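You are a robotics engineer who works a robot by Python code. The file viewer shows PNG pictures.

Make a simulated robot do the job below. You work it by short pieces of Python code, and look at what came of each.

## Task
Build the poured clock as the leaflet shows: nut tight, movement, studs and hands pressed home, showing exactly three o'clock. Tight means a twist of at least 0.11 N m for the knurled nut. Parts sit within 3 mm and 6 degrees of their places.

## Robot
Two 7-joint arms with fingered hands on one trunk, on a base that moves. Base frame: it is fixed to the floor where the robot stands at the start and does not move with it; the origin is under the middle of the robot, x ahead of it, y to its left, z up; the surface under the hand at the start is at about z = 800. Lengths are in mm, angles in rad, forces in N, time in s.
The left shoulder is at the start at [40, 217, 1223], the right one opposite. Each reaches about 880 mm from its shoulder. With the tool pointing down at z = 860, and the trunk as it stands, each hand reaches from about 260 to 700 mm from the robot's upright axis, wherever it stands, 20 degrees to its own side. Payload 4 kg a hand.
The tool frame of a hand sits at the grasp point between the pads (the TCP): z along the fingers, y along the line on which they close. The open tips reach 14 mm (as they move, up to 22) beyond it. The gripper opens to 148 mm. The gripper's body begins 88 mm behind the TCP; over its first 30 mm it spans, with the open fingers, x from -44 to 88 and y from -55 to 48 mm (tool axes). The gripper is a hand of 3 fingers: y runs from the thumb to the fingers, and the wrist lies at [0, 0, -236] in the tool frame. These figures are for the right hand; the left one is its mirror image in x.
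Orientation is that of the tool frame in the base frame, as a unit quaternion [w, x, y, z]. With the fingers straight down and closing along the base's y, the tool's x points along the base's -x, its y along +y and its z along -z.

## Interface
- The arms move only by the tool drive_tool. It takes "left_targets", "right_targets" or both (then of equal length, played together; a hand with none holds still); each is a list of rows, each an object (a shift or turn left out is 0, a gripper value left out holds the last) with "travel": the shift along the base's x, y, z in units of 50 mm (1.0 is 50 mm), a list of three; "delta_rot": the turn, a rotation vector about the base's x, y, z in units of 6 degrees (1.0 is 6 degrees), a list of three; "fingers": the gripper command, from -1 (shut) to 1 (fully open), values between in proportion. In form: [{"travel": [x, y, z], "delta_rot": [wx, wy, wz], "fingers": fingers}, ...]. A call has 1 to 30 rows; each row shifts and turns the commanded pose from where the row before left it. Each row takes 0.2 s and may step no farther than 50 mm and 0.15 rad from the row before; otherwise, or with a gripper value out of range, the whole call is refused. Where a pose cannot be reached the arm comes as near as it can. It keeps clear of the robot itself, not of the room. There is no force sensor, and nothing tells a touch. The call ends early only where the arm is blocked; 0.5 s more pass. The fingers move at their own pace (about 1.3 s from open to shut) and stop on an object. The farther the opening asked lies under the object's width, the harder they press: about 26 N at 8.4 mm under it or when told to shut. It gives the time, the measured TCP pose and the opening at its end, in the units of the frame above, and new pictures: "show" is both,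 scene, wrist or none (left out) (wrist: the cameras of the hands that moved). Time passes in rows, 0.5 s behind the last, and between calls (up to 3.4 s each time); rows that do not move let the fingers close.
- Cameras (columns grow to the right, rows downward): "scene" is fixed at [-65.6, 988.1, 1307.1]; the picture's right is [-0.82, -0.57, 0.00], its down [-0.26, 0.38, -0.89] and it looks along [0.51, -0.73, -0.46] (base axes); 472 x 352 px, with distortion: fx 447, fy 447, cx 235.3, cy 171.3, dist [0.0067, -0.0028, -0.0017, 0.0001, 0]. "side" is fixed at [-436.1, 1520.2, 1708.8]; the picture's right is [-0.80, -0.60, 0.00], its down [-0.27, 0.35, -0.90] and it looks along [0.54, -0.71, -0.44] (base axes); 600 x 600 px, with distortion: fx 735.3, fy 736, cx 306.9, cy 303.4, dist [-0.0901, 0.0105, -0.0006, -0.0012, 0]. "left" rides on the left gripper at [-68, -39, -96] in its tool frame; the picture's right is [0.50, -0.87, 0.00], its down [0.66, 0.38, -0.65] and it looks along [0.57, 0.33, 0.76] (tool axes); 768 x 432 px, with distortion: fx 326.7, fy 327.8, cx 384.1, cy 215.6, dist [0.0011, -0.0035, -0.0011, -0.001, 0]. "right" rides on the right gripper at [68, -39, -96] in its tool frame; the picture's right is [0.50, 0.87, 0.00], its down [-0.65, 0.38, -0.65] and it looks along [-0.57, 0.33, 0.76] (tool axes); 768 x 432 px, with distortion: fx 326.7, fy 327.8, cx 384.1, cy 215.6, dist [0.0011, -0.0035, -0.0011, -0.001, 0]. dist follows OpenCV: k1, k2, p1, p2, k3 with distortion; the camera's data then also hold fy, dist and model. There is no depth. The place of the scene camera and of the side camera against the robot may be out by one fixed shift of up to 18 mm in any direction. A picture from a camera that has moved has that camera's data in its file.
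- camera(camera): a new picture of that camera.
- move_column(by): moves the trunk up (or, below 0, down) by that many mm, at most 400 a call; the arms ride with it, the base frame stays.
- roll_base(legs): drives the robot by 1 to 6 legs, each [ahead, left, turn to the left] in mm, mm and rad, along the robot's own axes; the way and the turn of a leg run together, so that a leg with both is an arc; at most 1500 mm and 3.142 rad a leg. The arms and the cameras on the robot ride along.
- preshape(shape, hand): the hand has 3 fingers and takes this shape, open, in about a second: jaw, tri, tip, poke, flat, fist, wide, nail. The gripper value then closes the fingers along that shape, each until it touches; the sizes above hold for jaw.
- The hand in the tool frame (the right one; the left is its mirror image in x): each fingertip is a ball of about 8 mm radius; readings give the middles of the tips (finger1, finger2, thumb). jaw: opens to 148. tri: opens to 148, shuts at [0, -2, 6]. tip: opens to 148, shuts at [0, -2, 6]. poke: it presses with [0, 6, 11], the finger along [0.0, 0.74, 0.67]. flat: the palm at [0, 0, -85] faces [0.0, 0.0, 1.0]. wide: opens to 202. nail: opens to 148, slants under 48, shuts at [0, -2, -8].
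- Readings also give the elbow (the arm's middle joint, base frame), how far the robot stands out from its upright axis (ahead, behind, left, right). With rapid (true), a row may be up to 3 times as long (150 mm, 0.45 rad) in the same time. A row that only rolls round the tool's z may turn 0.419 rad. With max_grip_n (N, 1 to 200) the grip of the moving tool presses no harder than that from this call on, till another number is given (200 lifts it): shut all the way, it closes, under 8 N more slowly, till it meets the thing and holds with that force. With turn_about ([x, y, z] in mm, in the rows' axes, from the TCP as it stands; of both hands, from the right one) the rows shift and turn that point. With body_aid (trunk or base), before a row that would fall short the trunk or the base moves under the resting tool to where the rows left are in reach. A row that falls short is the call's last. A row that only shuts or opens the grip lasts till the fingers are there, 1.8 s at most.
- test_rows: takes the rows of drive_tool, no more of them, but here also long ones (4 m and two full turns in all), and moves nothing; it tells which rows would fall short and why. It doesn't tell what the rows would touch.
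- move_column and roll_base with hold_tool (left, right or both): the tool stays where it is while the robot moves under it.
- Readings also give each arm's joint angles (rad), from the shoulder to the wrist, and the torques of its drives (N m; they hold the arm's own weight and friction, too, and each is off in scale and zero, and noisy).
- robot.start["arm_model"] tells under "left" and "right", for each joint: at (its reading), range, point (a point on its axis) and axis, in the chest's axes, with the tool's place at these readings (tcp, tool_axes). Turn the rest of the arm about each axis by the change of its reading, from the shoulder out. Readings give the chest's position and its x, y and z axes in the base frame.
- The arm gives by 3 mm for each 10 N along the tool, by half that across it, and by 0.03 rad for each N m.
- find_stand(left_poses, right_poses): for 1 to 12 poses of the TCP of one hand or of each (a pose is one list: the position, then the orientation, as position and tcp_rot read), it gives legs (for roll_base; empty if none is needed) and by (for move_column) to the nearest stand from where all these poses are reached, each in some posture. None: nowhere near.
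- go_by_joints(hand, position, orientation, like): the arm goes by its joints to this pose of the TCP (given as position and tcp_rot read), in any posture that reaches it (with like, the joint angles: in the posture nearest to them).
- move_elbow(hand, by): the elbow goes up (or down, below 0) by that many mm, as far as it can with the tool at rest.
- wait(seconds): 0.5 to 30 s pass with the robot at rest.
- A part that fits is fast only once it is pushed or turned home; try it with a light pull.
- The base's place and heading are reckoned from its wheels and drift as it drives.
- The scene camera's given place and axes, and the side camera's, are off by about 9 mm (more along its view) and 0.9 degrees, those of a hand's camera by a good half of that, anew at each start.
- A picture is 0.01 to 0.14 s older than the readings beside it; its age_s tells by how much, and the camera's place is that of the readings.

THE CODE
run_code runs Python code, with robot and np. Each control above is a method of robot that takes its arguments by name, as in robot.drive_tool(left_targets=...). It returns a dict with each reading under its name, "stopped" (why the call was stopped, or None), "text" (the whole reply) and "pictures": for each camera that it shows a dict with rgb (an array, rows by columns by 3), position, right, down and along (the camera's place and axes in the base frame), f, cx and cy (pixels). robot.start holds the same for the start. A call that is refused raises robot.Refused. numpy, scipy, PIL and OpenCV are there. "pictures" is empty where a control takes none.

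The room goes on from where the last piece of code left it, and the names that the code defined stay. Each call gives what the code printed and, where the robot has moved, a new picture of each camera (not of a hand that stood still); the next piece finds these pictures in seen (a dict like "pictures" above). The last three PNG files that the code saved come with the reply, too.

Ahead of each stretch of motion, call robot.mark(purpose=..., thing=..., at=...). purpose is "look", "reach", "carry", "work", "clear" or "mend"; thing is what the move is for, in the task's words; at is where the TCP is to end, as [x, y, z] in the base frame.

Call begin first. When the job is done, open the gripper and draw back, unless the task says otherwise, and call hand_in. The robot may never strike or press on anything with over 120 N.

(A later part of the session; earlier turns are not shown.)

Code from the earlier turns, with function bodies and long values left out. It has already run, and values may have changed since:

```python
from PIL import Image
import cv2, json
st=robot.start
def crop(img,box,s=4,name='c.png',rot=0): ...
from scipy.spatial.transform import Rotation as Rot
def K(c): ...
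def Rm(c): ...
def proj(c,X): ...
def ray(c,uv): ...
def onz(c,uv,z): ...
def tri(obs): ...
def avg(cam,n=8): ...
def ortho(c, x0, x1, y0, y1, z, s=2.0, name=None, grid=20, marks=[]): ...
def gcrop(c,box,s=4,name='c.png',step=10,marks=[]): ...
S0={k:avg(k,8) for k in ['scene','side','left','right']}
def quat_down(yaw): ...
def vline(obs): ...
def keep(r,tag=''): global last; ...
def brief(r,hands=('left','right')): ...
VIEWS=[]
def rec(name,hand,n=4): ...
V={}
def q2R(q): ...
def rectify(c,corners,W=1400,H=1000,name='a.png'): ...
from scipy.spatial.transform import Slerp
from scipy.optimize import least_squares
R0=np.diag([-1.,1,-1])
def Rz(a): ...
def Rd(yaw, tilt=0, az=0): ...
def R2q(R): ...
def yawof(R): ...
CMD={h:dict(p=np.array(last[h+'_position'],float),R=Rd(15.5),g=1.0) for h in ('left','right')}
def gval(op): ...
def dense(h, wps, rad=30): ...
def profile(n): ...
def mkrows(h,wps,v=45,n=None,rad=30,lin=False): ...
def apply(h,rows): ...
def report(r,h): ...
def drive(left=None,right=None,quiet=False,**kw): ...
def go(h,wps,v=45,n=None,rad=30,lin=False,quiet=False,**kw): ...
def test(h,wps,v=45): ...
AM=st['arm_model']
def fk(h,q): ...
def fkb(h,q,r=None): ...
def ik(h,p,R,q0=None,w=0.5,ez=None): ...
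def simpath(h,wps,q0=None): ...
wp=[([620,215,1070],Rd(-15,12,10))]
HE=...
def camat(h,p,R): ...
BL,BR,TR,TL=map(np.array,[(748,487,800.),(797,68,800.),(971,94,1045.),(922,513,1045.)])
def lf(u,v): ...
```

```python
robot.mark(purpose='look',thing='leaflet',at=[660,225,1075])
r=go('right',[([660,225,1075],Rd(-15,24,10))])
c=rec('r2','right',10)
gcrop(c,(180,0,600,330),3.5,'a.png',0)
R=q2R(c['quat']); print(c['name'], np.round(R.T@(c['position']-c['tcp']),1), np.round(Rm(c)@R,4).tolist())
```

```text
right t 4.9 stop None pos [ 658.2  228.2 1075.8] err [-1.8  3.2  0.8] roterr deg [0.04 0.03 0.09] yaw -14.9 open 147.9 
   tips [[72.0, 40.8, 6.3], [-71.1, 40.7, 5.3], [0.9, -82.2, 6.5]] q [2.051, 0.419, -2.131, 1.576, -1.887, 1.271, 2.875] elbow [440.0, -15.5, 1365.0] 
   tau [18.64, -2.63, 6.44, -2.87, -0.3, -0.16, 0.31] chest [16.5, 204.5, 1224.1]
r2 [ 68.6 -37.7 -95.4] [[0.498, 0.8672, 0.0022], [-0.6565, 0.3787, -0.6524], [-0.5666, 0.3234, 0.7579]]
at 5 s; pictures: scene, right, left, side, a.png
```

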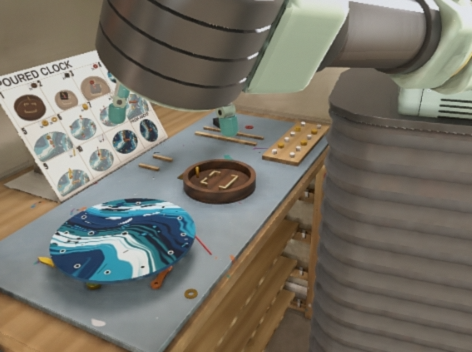

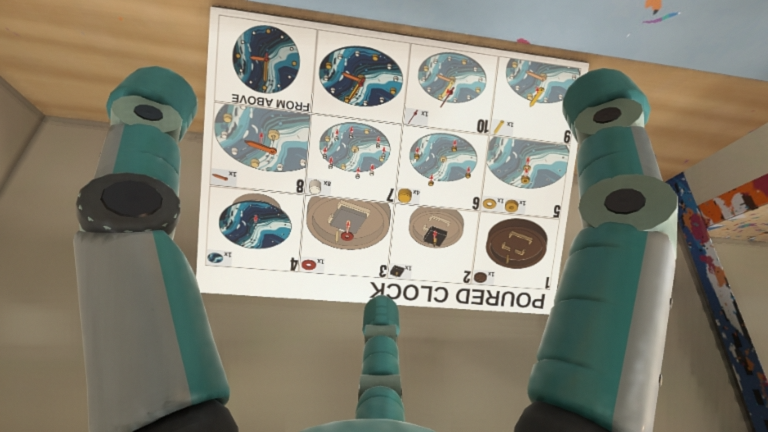

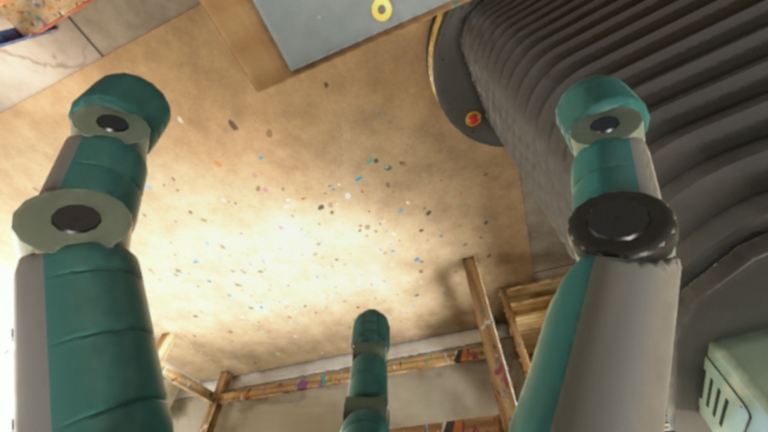

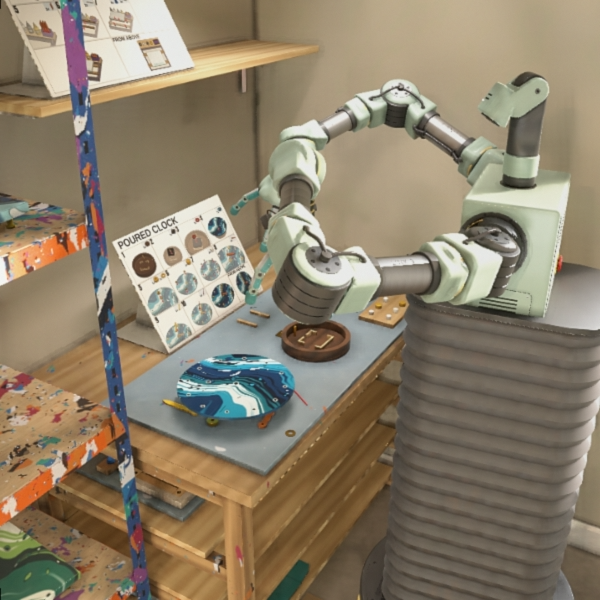

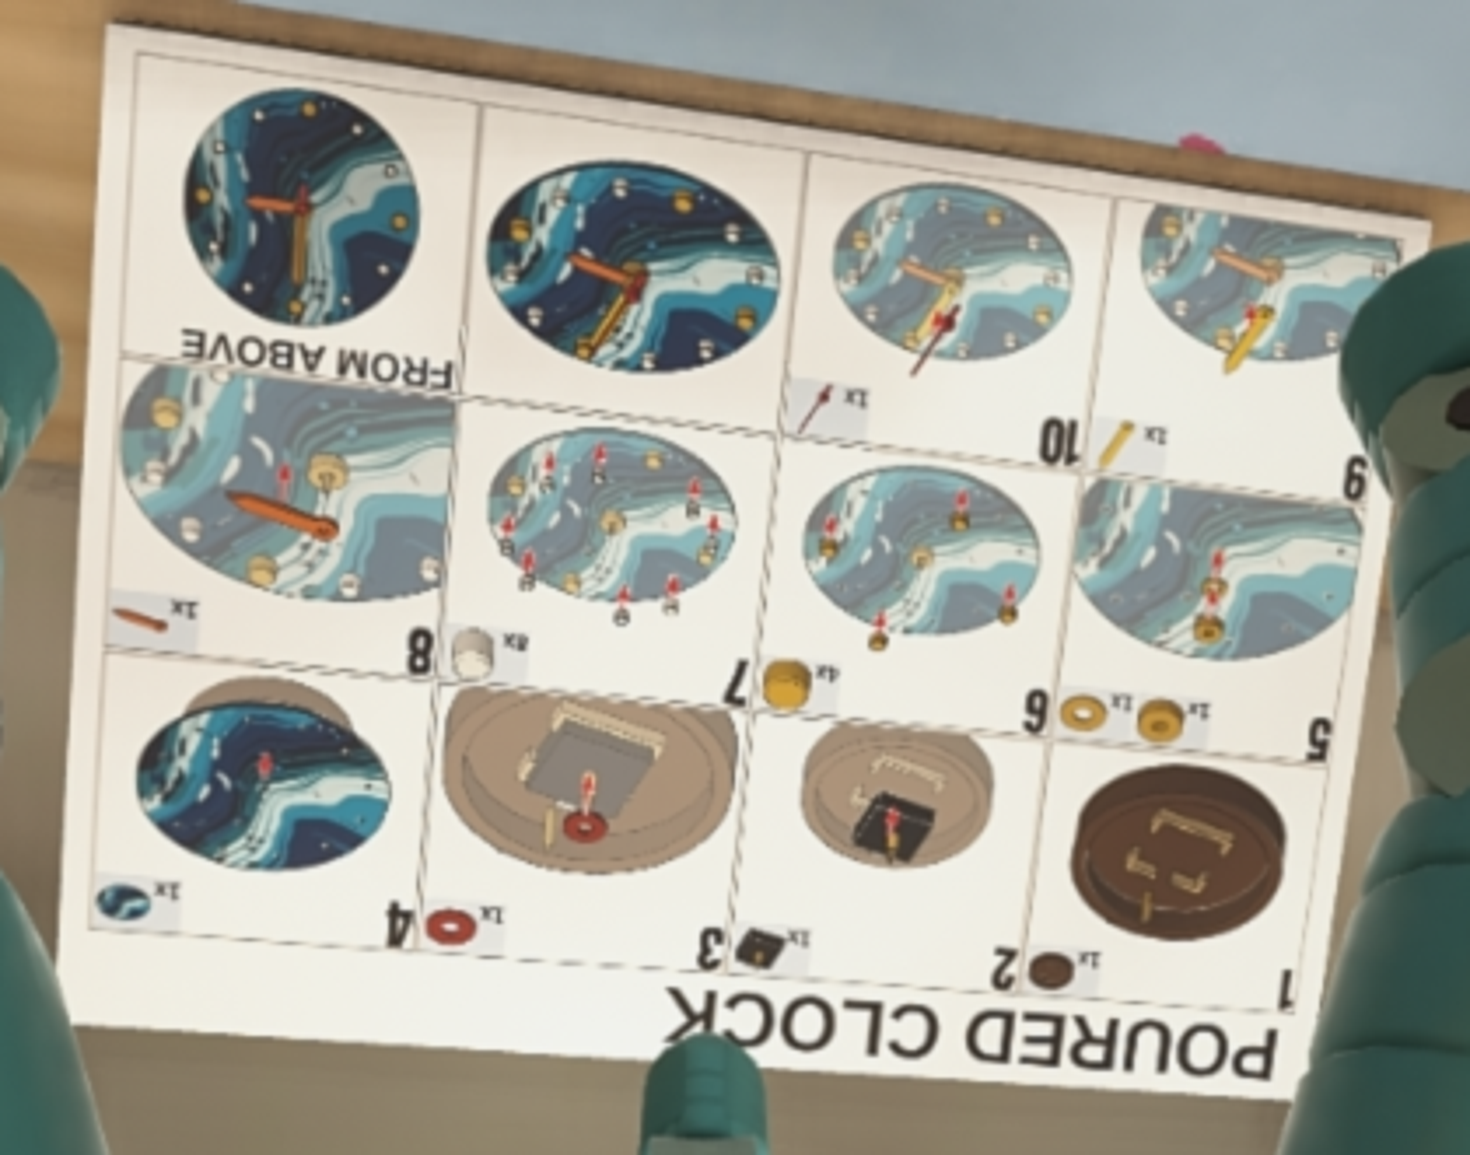

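```python
gcrop(V['r2'],(300,190,480,280),8,'b.png',0)
wp=[([700,-60,960],Rd(-38),gval(90)),([712,-84,905],Rd(-40),gval(70))]
test('right',wp+[([716,-84,828],Rd(-40))])
robot.mark(purpose='reach',thing='movement',at=[712,-84,905])
r=go('right',wp)
c=rec('r3','right',4)
ortho(c,580,830,-220,50,800,4,'a.png',20)
R=q2R(c['quat']); print(c['name'], np.round(R.T@(c['position']-c['tcp']),1), np.round(Rm(c)@R,4).tolist())
```

```text
12 every row is in reach
right fingertips at the last pose, as now bent (base frame): [[686.0, -3.0, 822.0], [794.0, -94.0, 822.0], [661.0, -142.0, 822.0]]
right t 7.4 stop None pos [713.3 -78.6 904.7] err [ 1.3  5.4 -0.3] roterr deg [0.12 0.32 0.12] yaw -39.9 open 61.0 
   tips [[29.8, 16.8, 3.8], [-28.9, 16.7, 3.8], [-0.3, -37.5, 5.4]] q [1.655, 0.733, -2.157, 0.867, -1.588, 1.447, 2.166] elbow [442.3, -122.2, 1231.1] 
   tau [18.46, -1.92, 4.75, -2.41, -0.04, -0.11, 0.28] chest [17.6, 204.2, 1224.5]
r3 [ 70.6 -39.1 -95.3] [[0.5002, 0.8659, 0.0034], [-0.6527, 0.3795, -0.6557], [-0.5691, 0.3258, 0.755]]
at 8 s; pictures: scene, right, side, b.png, a.png
```

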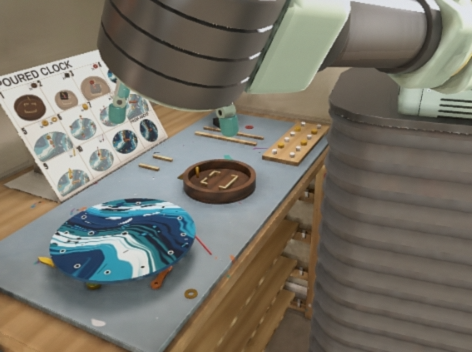

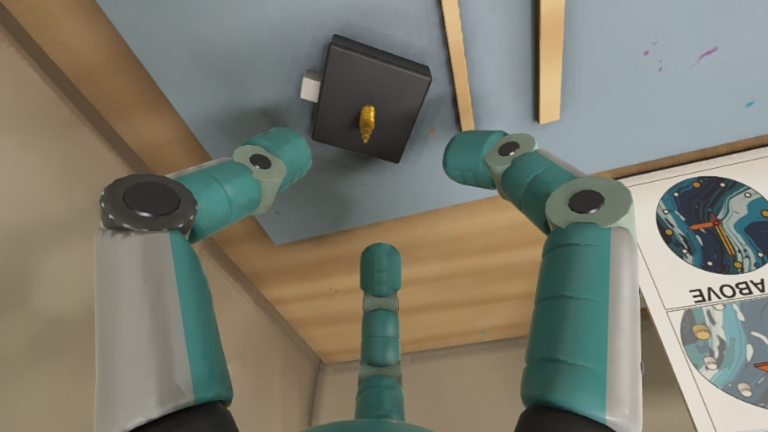

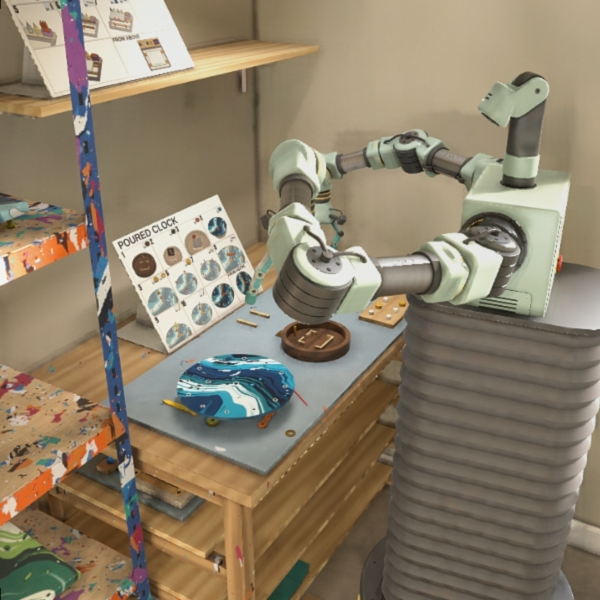

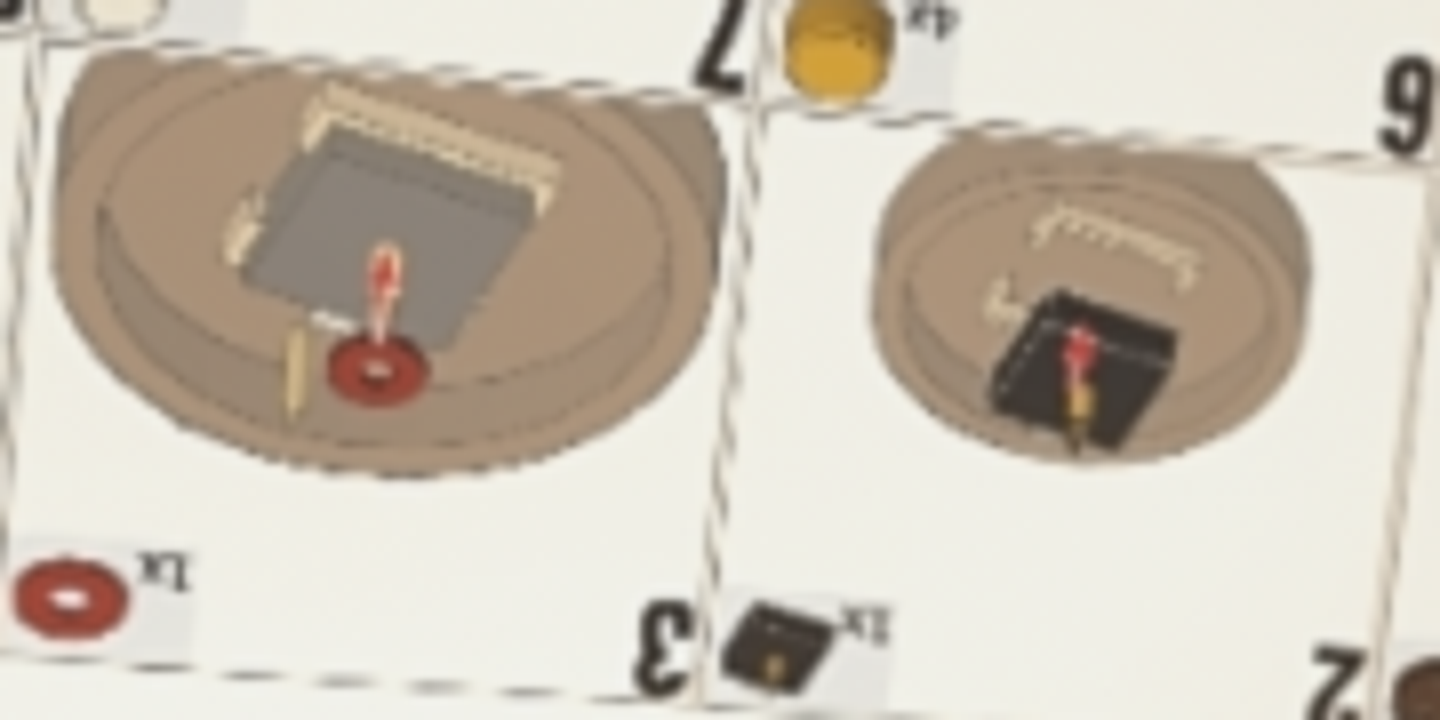

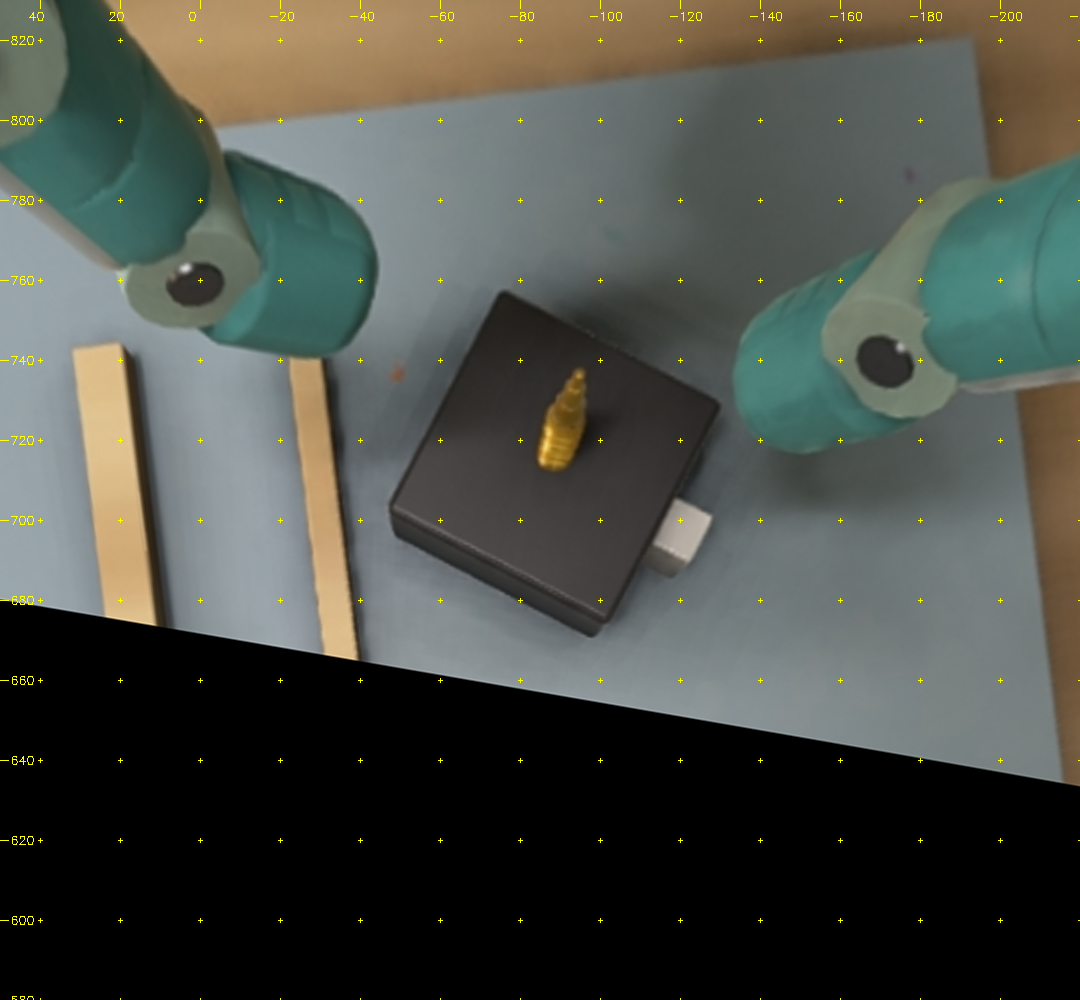

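```python
def toolcam(h,he=None):
    t,M=he or HE[h];c={k:S0[h][k] for k in ('f','fy','cx','cy','dist')}
    c.update(position=t,right=M[0],down=M[1],along=M[2]);return c
def sphere_outline(c,X,r,n=60):
    d=np.array(X,float)-c['position'];D=np.linalg.norm(d);d/=D
    a=np.cross(d,[0.3,0.5,0.8]);a/=np.linalg.norm(a);b=np.cross(d,a)
    th=np.linspace(0,2*np.pi,n);rr=r*np.sqrt(1-(r/D)**2)
    return proj(c,X-d*r*r/D+rr*(np.outer(np.cos(th),a)+np.outer(np.sin(th),b)))
def overlay(c,curves,box=(0,0,768,432),s=2,name='a.png',step=0,pts=[]):
    im=gcrop(c,box,s,None,step,pts)
    cols=[(255,0,255),(255,255,0),(0,255,0),(255,80,0),(0,255,255)]
    for i,cu in enumerate(curves):
        q=((np.array(cu)-box[:2]+.5)*s-.5)
        for p in q: cv2.circle(im,(int(round(p[0])),int(round(p[1]))),1,cols[i%5],-1)
    if name: Image.fromarray(im).save(name)
    return im
tc=toolcam('right')
overlay(V['r0'],[sphere_outline(tc,X,8) for X in V['r0']['tips']],(80,40,680,400),2.5,'a.png',20)
overlay(V['r3'],[sphere_outline(tc,X,8) for X in V['r3']['tips']],(220,20,560,330),4,'b.png',20)
```

```text
at 8 s; pictures: a.png, b.png
```

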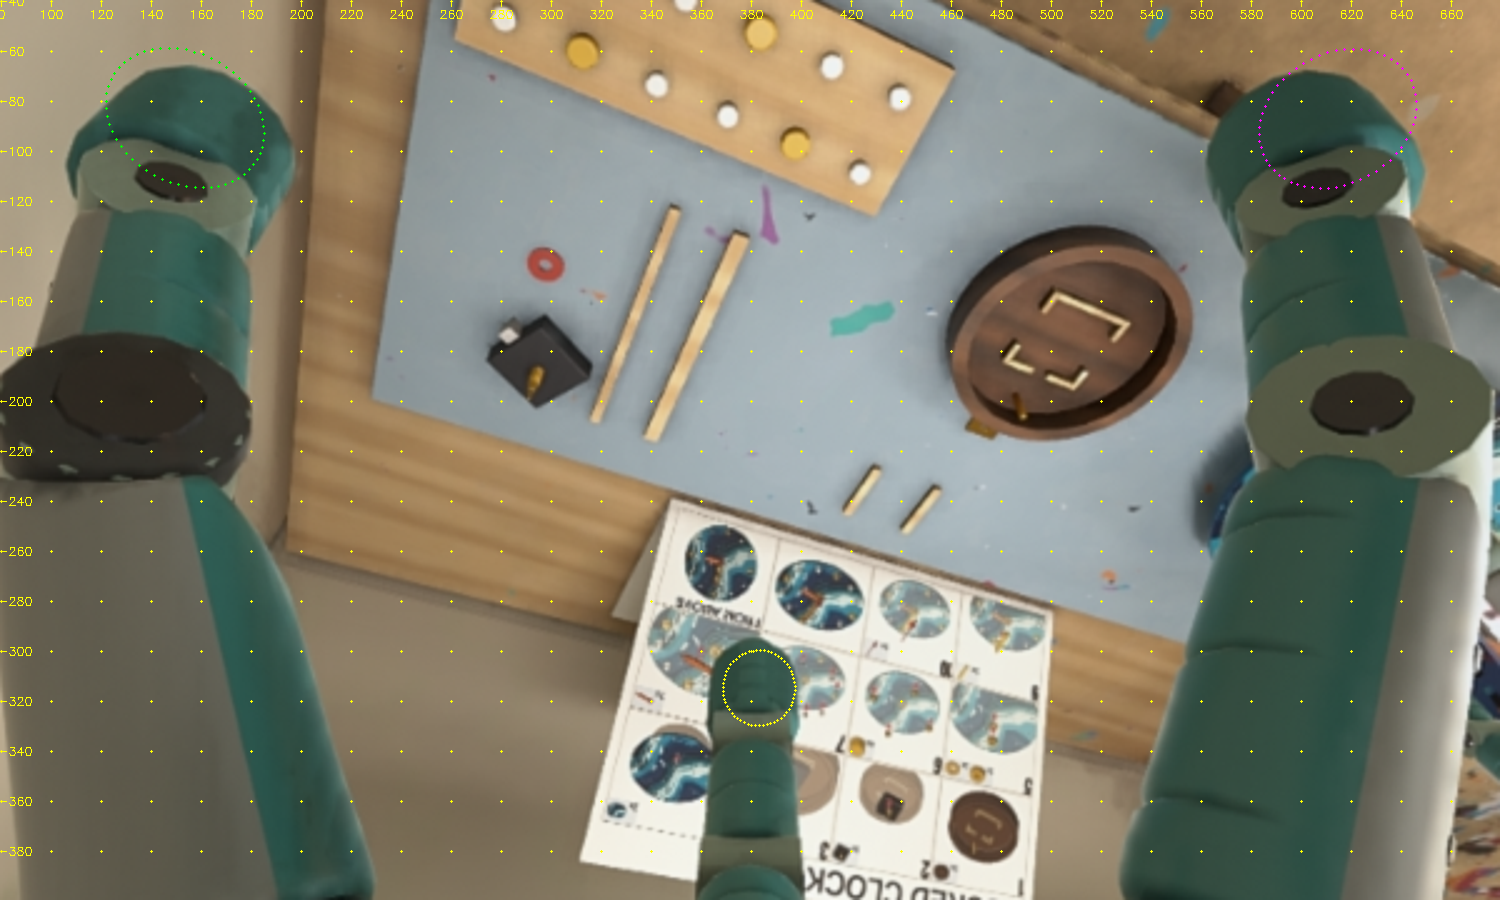

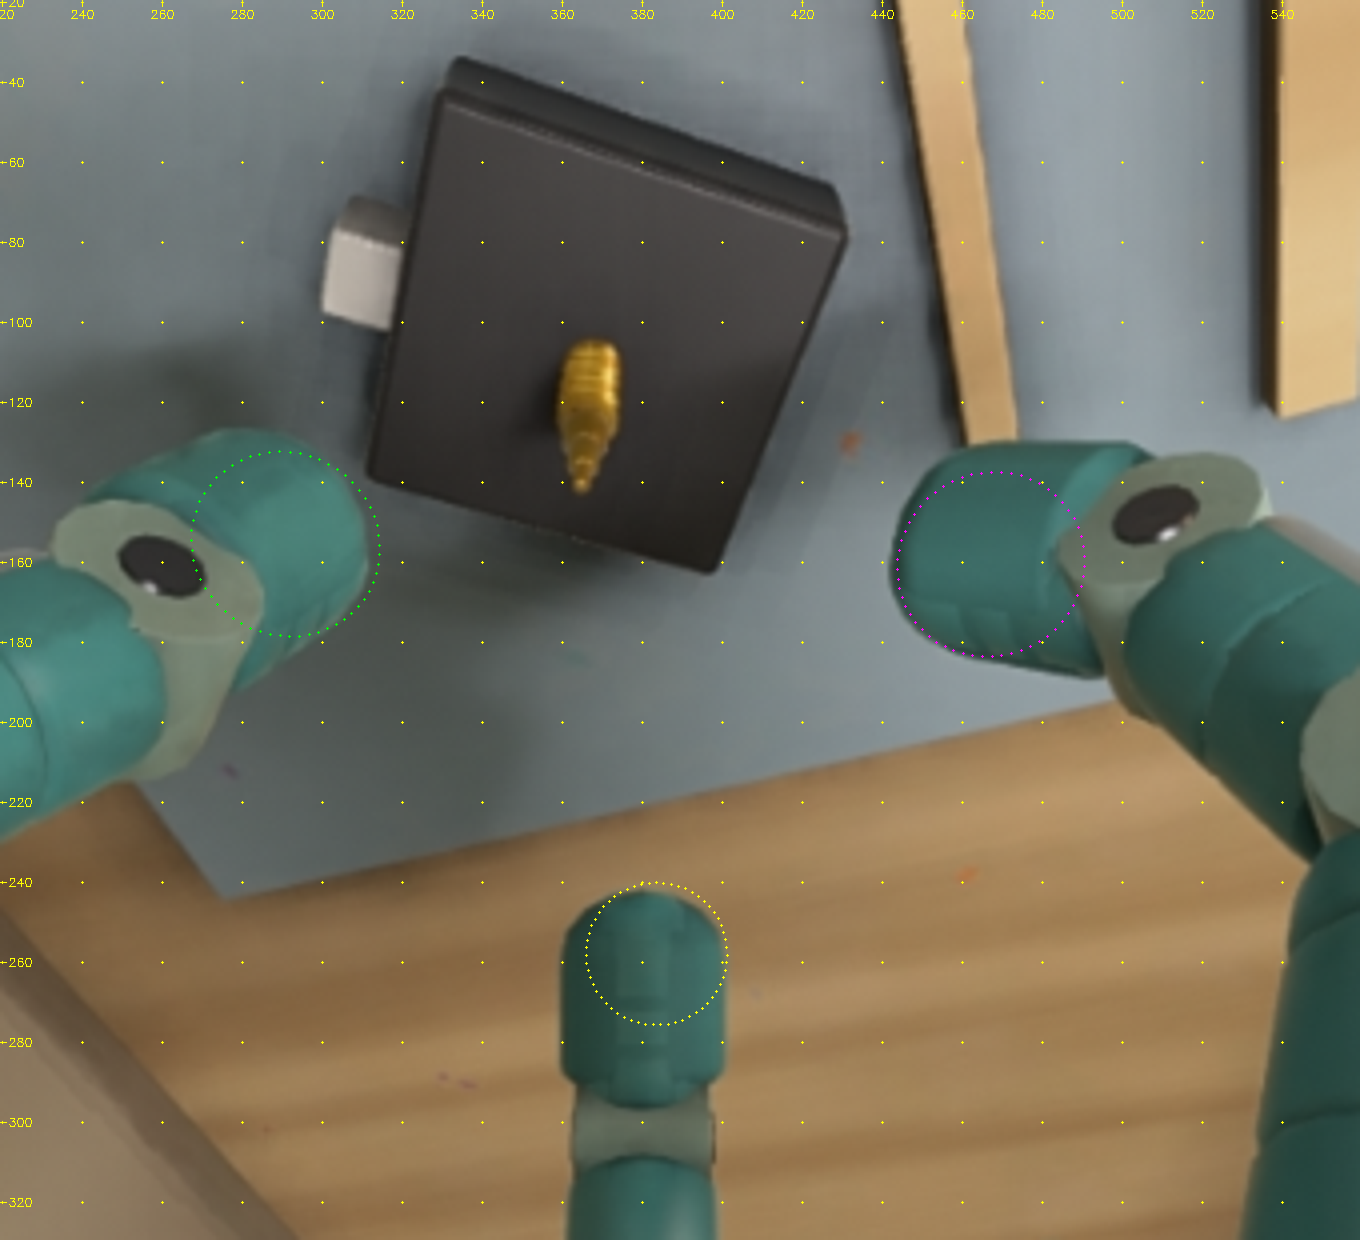

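```python
c=V['r3']
top=[(329.5,42.5),(431,79),(398,162.5),(311.5,138.5)]
for z in (812,816,820):
    X=onz(c,top,z);print(z,np.round(X.mean(0),1),np.round(np.linalg.norm(X-np.roll(X,1,0),axis=1),1),[round(np.degrees(np.arctan2(*(X[i]-X[i-1])[1::-1])),1) for i in range(4)], onz(c,(368,111),z))
print('bottom',onz(c,[(334,34),(427.5,66)],800))
for a,b in [((329.5,42.5),(297.5,171.5)),((398,162.5),(294.5,202)),((364.7,141),(291.5,199))]:
    print(tri([(c,a),(V['r0'],b)]))
print(CMD['right']['p'],c['tcp'])
```

```text
812 [711.1 -87.1 812. ] [57.5 57.8 56.5 57.9] [np.float64(152.5), np.float64(61.6), np.float64(-27.4), np.float64(-117.3)] [711.56457305 -87.05752519 812.        ]
816 [709.4 -86.6 816. ] [56.3 56.6 55.3 56.6] [np.float64(152.5), np.float64(61.6), np.float64(-27.4), np.float64(-117.3)] [709.93137256 -86.55763076 816.        ]
820 [707.8 -86.1 820. ] [55.1 55.3 54.1 55.4] [np.float64(152.5), np.float64(61.6), np.float64(-27.4), np.float64(-117.3)] [708.29817207 -86.05773632 820.        ]
bottom [[670.75517625 -98.0594853  800.        ]
 [695.97366841 -49.0209002  800.        ]]
(array([669.39132507, -96.45537743, 823.31338826]), [0.8, 0.8])
(array([752.24561929, -74.79643397, 807.74833741]), [0.0, 0.0])
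(array([709.07206095, -86.34384166, 853.64988208]), [0.3, 0.3])
[712. -84. 905.] [713.3 -78.6 904.7]
at 8 s; pictures: none, as the robot has not moved
```

```python
def rel(h,d): return CMD[h]['p']+np.array(d,float)
robot.mark(purpose='reach',thing='movement',at=[712,-86,836])
r=go('right',[(rel('right',[-1.3,-7.5,-35]),None,gval(45)),(rel('right',[-1.3,-7.5,-68]),None,gval(34))],v=25)
c=rec('r4','right',4)
overlay(c,[sphere_outline(tc,X,8) for X in c['tips']],(240,60,540,300),4.5,'a.png',20)
R=q2R(c['quat']); print(c['name'], np.round(R.T@(c['position']-c['tcp']),1), np.round(Rm(c)@R,4).tolist())
```

```text
right t 9.0 stop None pos [707.9 -86.9 838.4] err [-2.8  4.6  1.4] roterr deg [-0.14  0.29 -0.13] yaw -40.1 open 29.8 
   tips [[4.8, 1.5, -3.9], [-6.7, 4.2, -2.4], [0.0, -9.7, -2.7]] q [1.492, 0.696, -2.108, 0.738, -1.546, 1.351, 2.129] elbow [447.5, -111.0, 1184.3] 
   tau [16.13, -0.48, 3.9, -1.78, 0.3, -0.48, 0.3] chest [15.3, 204.6, 1223.7]
r4 [ 68.  -37.4 -95.9] [[0.5027, 0.8645, -0.0015], [-0.6558, 0.3802, -0.6522], [-0.5632, 0.3289, 0.758]]
at 9 s; pictures: scene, right, side, a.png
```

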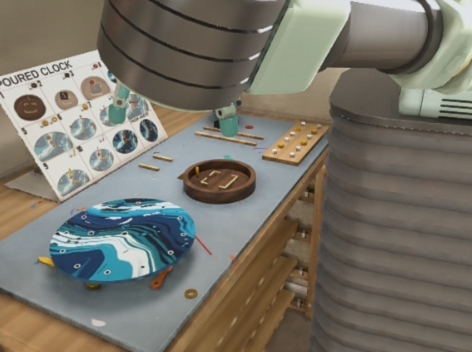

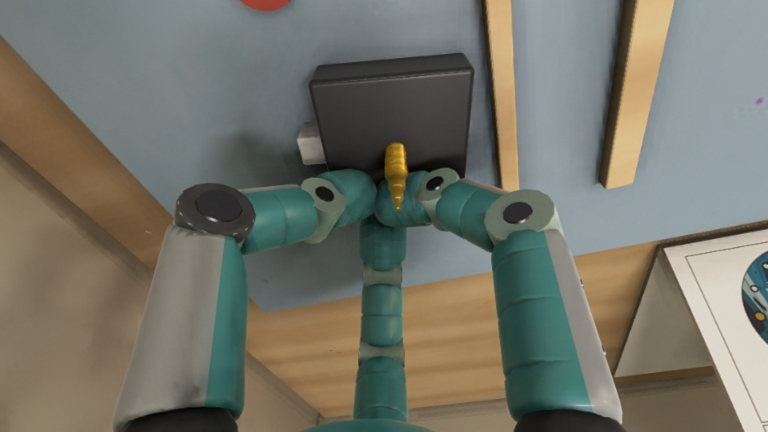

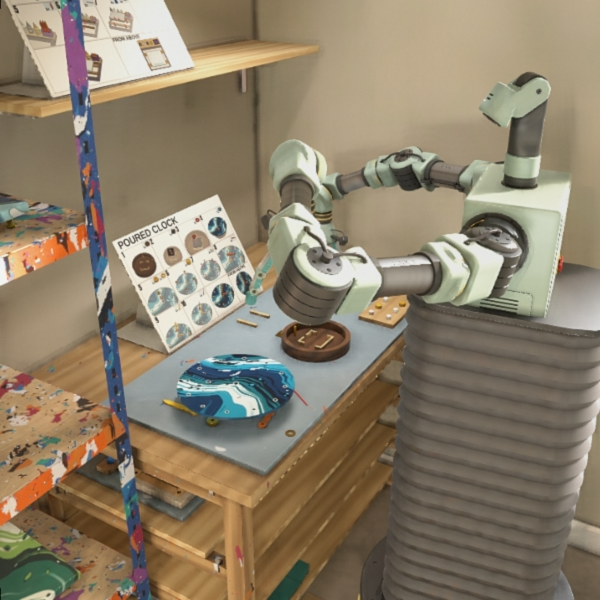

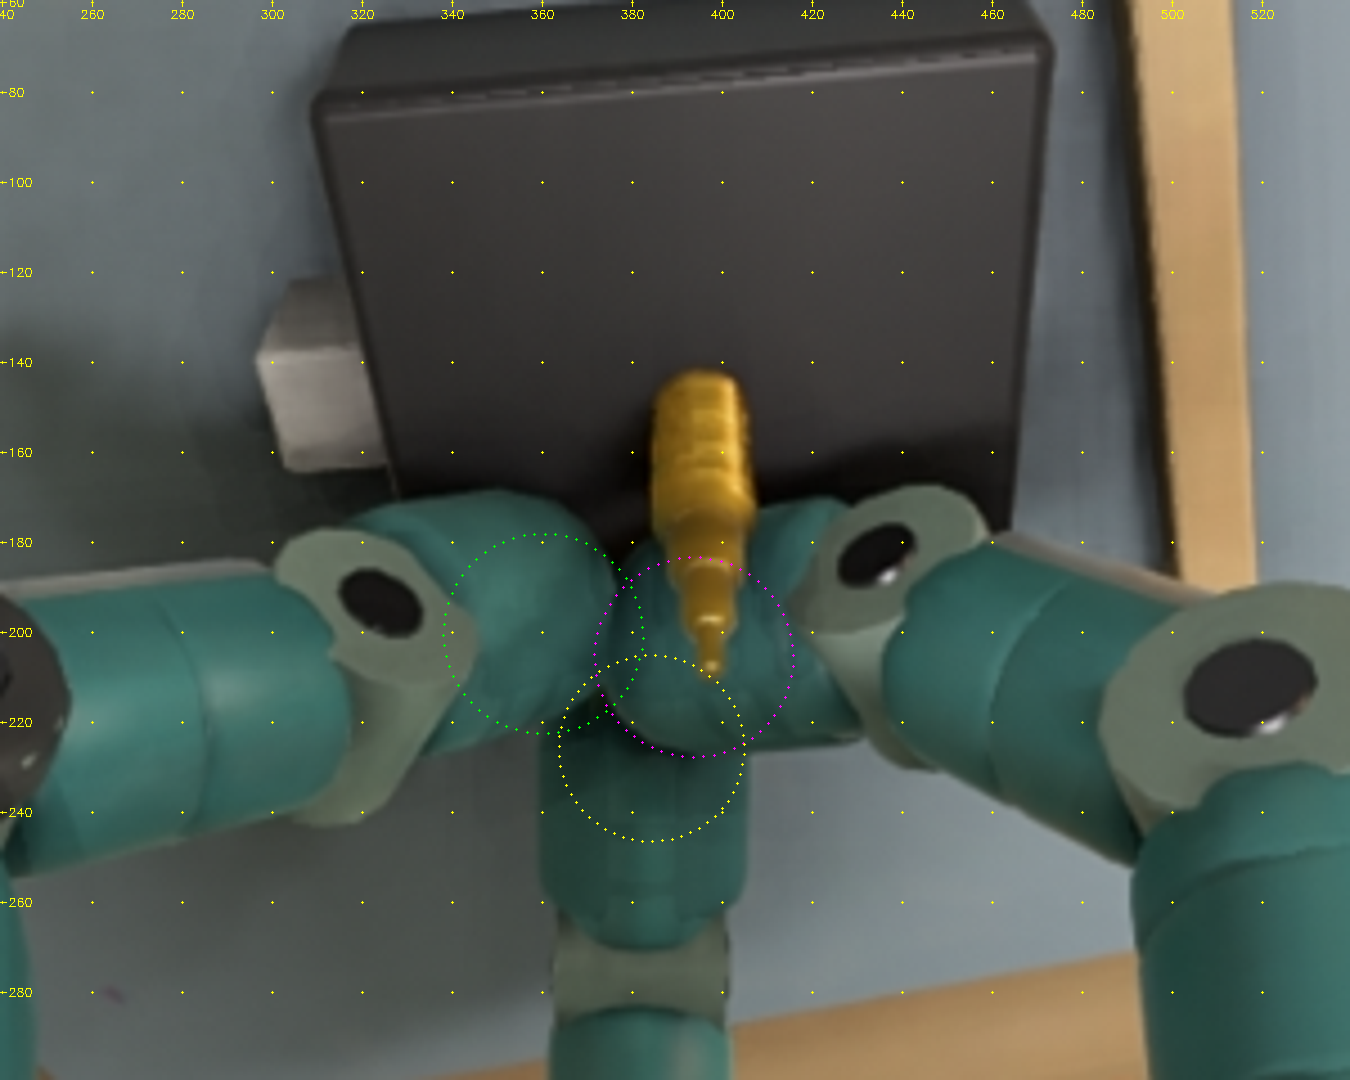

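```python
print(last['text'])
def onplane(c,uv,n,d):
    r=ray(c,uv)[0];o=c['position'];return o+r*(d-o@n)/(r@n)
for nm,dj,pj in [('r0',(147,112),(130,196)),('r3',(260,161),(151,199)),('r4',(324,193),(218,206))]:
    print(nm,'thumb distal',np.round(onplane(tc,(dj[0]+3.5,dj[1]),np.array([1.,0,0]),9),1),'prox',np.round(onplane(tc,(pj[0]+3.5,pj[1]),np.array([1.,0,0]),10),1),V[nm]['tips'][2])
n1=np.array([0.5,-0.866,0])
for nm,dj,pj in [('r0',(606,114),(624,200)),('r3',(508,147),(586,201)),('r4',(434,183),(517,212))]:
    a=onplane(tc,(dj[0]+3.5,dj[1]),n1,9);b=onplane(tc,(pj[0]+3.5,pj[1]),n1,10);e=np.array([.866,.5,0])
    print(nm,'f1 distal',np.round([a@e,a[2]],1),'prox',np.round([b@e,b[2]],1),np.round(V[nm]['tips'][0]@e,1),V[nm]['tips'][0][2])
c2=robot.camera(camera='right')['pictures']['right']
print(np.abs(c2['rgb'].astype(float)-V['r4']['rgb']).mean())
gcrop(V['r4'],(100,0,660,432),2.5,'a.png',0)
```

```text
t: 9.0
left_position: [282.3, 573.6, 1134.1]
left_tcp_rot: [-0.001, -0.136, 0.991, 0.0]
left_opening: 147.9
left_shape: jaw
left_fingertips: [[-70.7, 41.7, 5.6], [71.5, 41.4, 6.5], [-0.4, -81.0, 5.8]]
left_joint angles: [1.794, 1.063, -1.307, 2.199, -2.08, 2.361, -1.246]
left_joint torques: [11.93, -2.23, 5.88, -1.66, 0.05, 0.0, -0.07]
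left_elbow: [97.8, 783.5, 1273.9]
right_position: [707.9, -86.9, 838.4]
right_tcp_rot: [-0.002, 0.343, 0.939, -0.002]
right_opening: 29.8
right_shape: jaw
right_fingertips: [[4.8, 1.5, -3.9], [-6.7, 4.2, -2.4], [0.0, -9.7, -2.7]]
right_joint angles: [1.492, 0.696, -2.108, 0.738, -1.546, 1.351, 2.129]
right_joint torques: [16.13, -0.48, 3.9, -1.78, 0.3, -0.48, 0.3]
right_elbow: [447.5, -111.0, 1184.3]
right joints allow a turn about the tool's z of: [0.873, -5.061]
trunk travel left (down, up): [-394.0, 112.0]
robot x, y, heading: [9.3, 218.7, 0.274]
stands out: [650.0, 276.0, 577.0, 537.0]
chest position: [15.3, 204.6, 1223.7]
chest axes: [[0.9636, 0.2675, -0.0033], [-0.2674, 0.9635, 0.0107], [0.006, -0.0094, 0.9999]]
r0 thumb distal [  9.  -72.7 -16.9] prox [ 10.  -61.8 -45.4] [  0.9 -82.2   6.5]
r3 thumb distal [  9.  -44.  -16.6] prox [ 10.  -58.6 -44.3] [ -0.3 -37.5   5.4]
r4 thumb distal [  9.  -24.3 -18.3] prox [ 10.  -47.3 -39.6] [ 0.  -9.7 -2.7]
r0 f1 distal [ 71.5 -16.6] prox [ 60.8 -46. ] 82.8 6.3
r3 f1 distal [ 47.8 -12.1] prox [ 55.3 -42.8] 34.2 3.8
r4 f1 distal [ 24.5 -13.3] prox [ 42.3 -38.7] 4.9 -3.9
4.301579981674383
at 9 s; pictures: a.png
```

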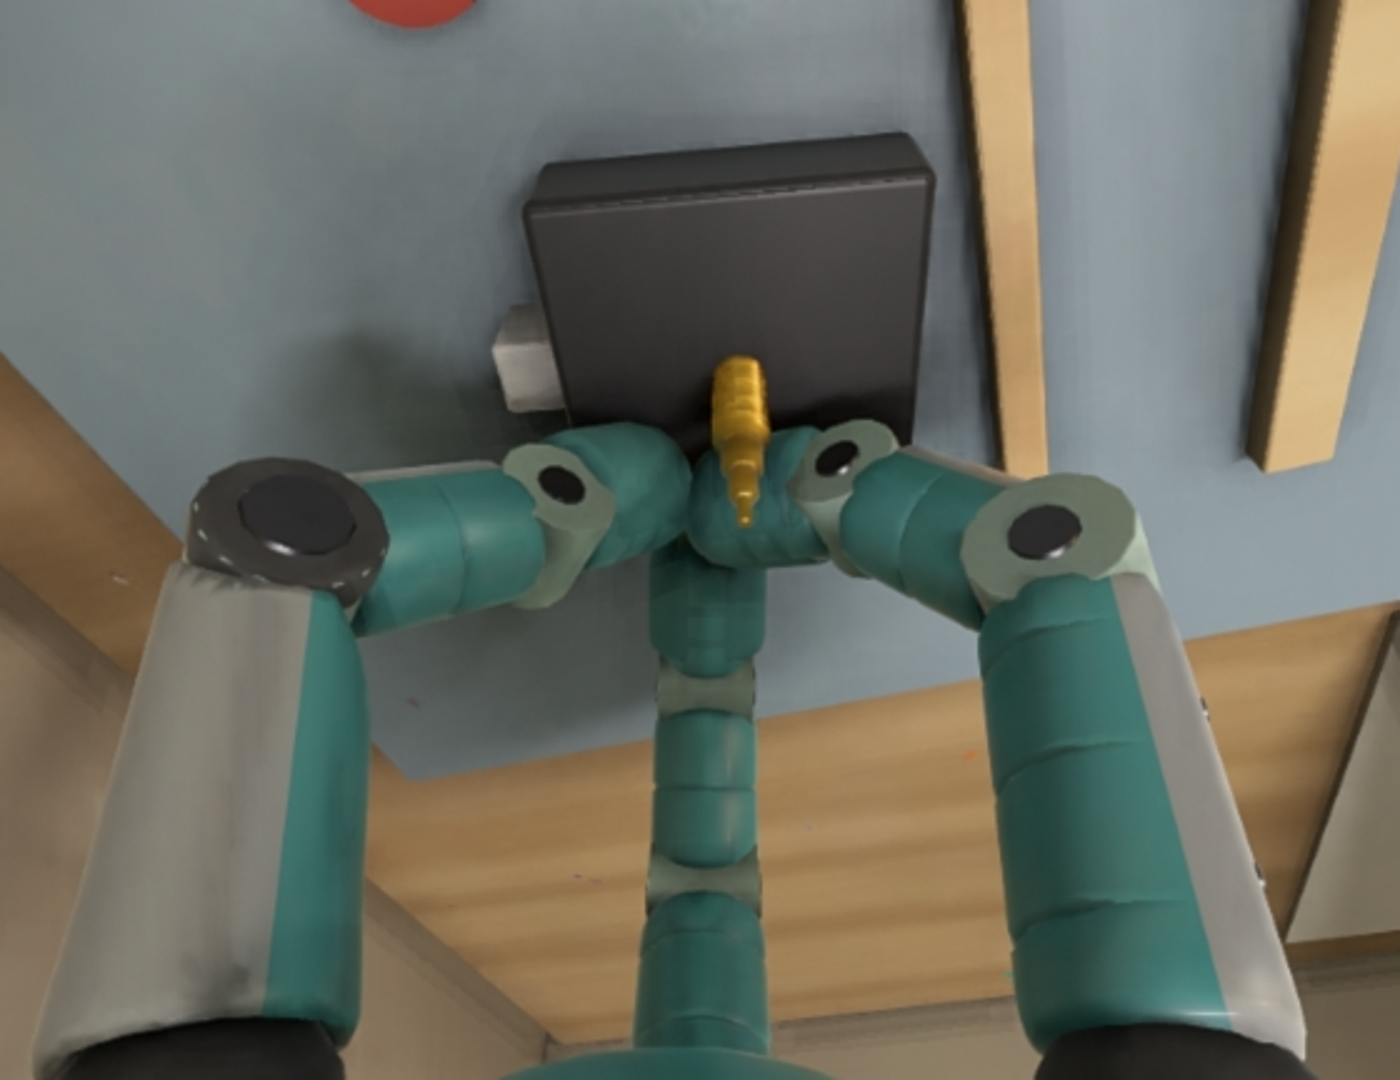

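```python
c=V['r4']
cc=camat('right',c['tcp'],CMD['right']['R']); cc['cx']-=3.5
X=onz(cc,(395,151),816); print(X, X-c['tcp'])
E=onz(cc,[(309,81),(473,68),(464,175),(328,168)],816); print(E,[round(np.degrees(np.arctan2(*(E[i]-E[i-1])[1::-1])),1) for i in range(4)])
d=X-c['tcp']
robot.mark(purpose='mend',thing='movement',at=[X[0],X[1],866])
rows,_=mkrows('right',[(rel('right',[0,0,20]),),(rel('right',[d[0],d[1],30]),)],v=15,rad=8)
for i,w in enumerate(rows): w['fingers']=gval(34) if i<2 else gval(50)
print(len(rows))
r=drive(right=rows)
c=rec('r5','right',3)
overlay(c,[sphere_outline(tc,X,8) for X in c['tips']],(240,40,540,300),4.5,'a.png',20)
```

```text
[698.40332363 -79.02385947 816.        ] [ -9.49667637   7.87614053 -22.4       ]
[[ 665.60283842 -104.89259695  816.        ]
 [ 671.20697844  -47.82583422  816.        ]
 [ 715.17315143  -51.28853121  816.        ]
 [ 701.52480715 -108.29383894  816.        ]] [np.float64(174.6), np.float64(84.4), np.float64(-4.5), np.float64(-103.5)]
4
right t 10.6 stop None pos [699.5 -79.3 866.1] err [-1.7  4.3 -0.9] roterr deg [ 0.08  0.22 -0.13] yaw -40.1 open 34.5 
   tips [[21.8, 12.9, 6.3], [-22.2, 13.2, 5.5], [-0.6, -25.2, 6.4]] q [1.59, 0.759, -2.135, 0.925, -1.6, 1.36, 2.243] elbow [438.8, -132.5, 1210.7] 
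   tau [18.4, -0.82, 4.77, -2.16, 0.07, -0.01, 0.29] chest [17.4, 204.1, 1224.5]
at 12 s; pictures: scene, right, side, a.png
```

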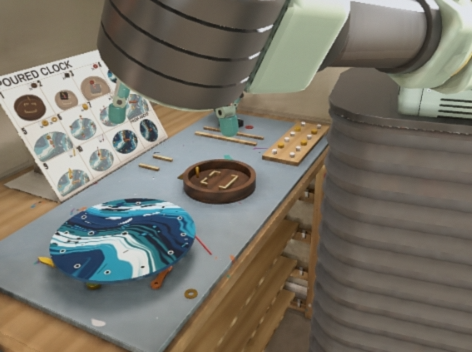

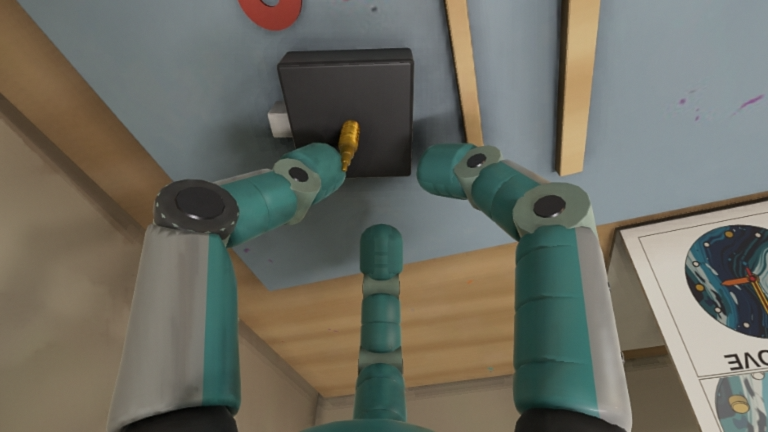

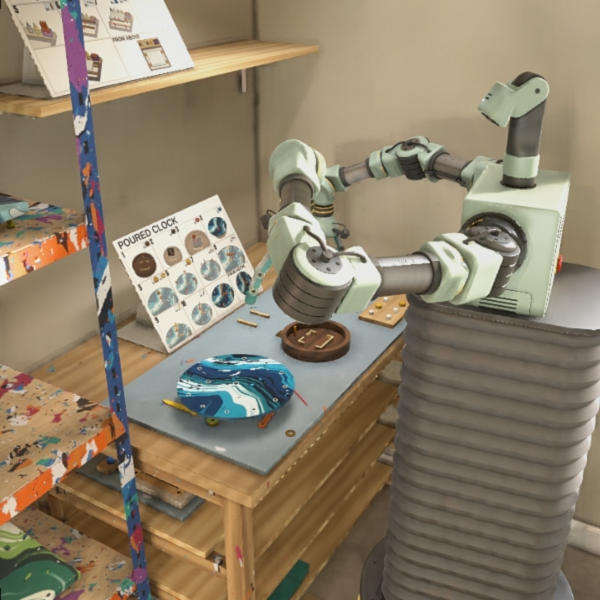

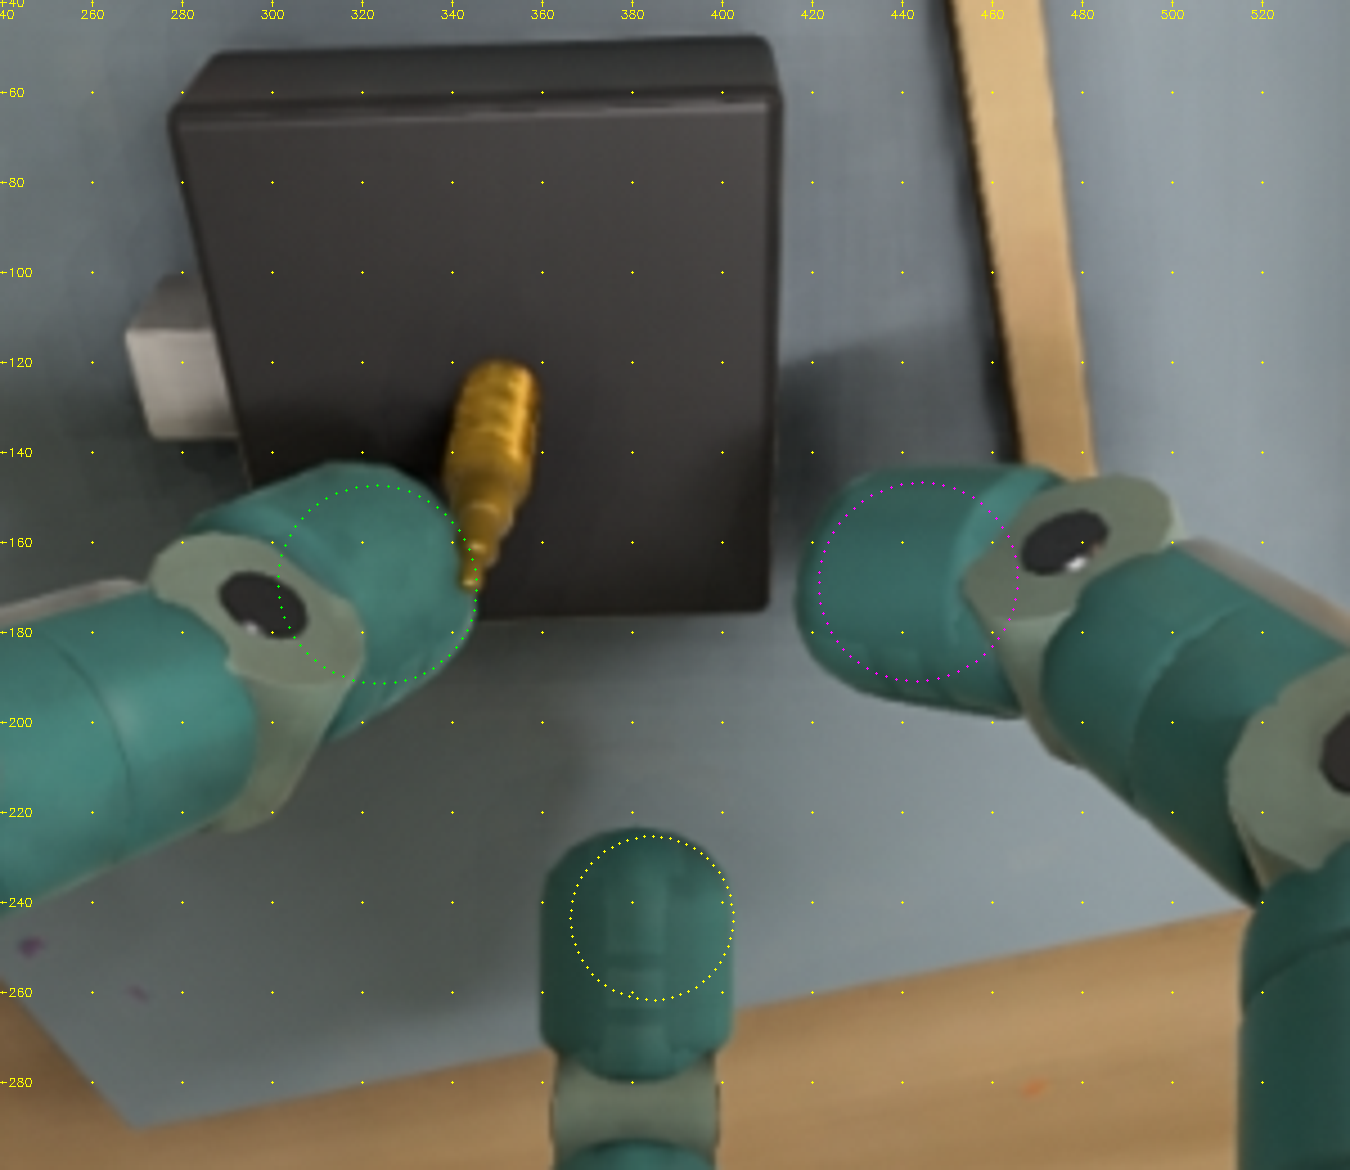

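```python
print(CMD['right'], last['text'])
gcrop(V['r5'],(300,100,400,200),10,'a.png',10)
gcrop(V['r5'],(200,0,768,330),2.7,'b.png',20)
gcrop(V['r3'],(200,0,768,330),2.7,'c.png',20)
```

```text
{'p': array([701.20332363, -83.62385947, 867.        ]), 'R': array([[-7.66044443e-01,  6.42787610e-01, -5.56939756e-17],
       [ 6.42787610e-01,  7.66044443e-01,  8.92874705e-17],
       [-4.80683471e-17,  7.02504140e-17, -1.00000000e+00]]), 'g': -0.32432432432432434} t: 10.6
left_position: [282.2, 573.2, 1134.5]
left_tcp_rot: [-0.001, -0.136, 0.991, 0.0]
left_opening: 147.9
left_shape: jaw
left_fingertips: [[-70.7, 41.7, 5.6], [71.5, 41.4, 6.5], [-0.4, -81.0, 5.8]]
left_joint angles: [1.796, 1.068, -1.307, 2.203, -2.079, 2.363, -1.248]
left_joint torques: [11.6, -1.34, 6.08, -1.24, 0.08, -0.1, -0.09]
left_elbow: [95.9, 780.3, 1277.8]
right_position: [699.5, -79.3, 866.1]
right_tcp_rot: [-0.002, 0.343, 0.939, 0.0]
right_opening: 34.5
right_shape: jaw
right_fingertips: [[21.8, 12.9, 6.3], [-22.2, 13.2, 5.5], [-0.6, -25.2, 6.4]]
right_joint angles: [1.59, 0.759, -2.135, 0.925, -1.6, 1.36, 2.243]
right_joint torques: [18.4, -0.82, 4.77, -2.16, 0.07, -0.01, 0.29]
right_elbow: [438.8, -132.5, 1210.7]
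right joints allow a turn about the tool's z of: [0.698, -5.061]
trunk travel left (down, up): [-394.0, 112.0]
robot x, y, heading: [9.3, 218.7, 0.274]
stands out: [649.0, 276.0, 577.0, 544.0]
chest position: [17.4, 204.1, 1224.5]
chest axes: [[0.9636, 0.2674, -0.0039], [-0.2673, 0.9635, 0.0116], [0.0069, -0.0102, 0.9999]]
at 12 s; pictures: a.png, b.png, c.png
```

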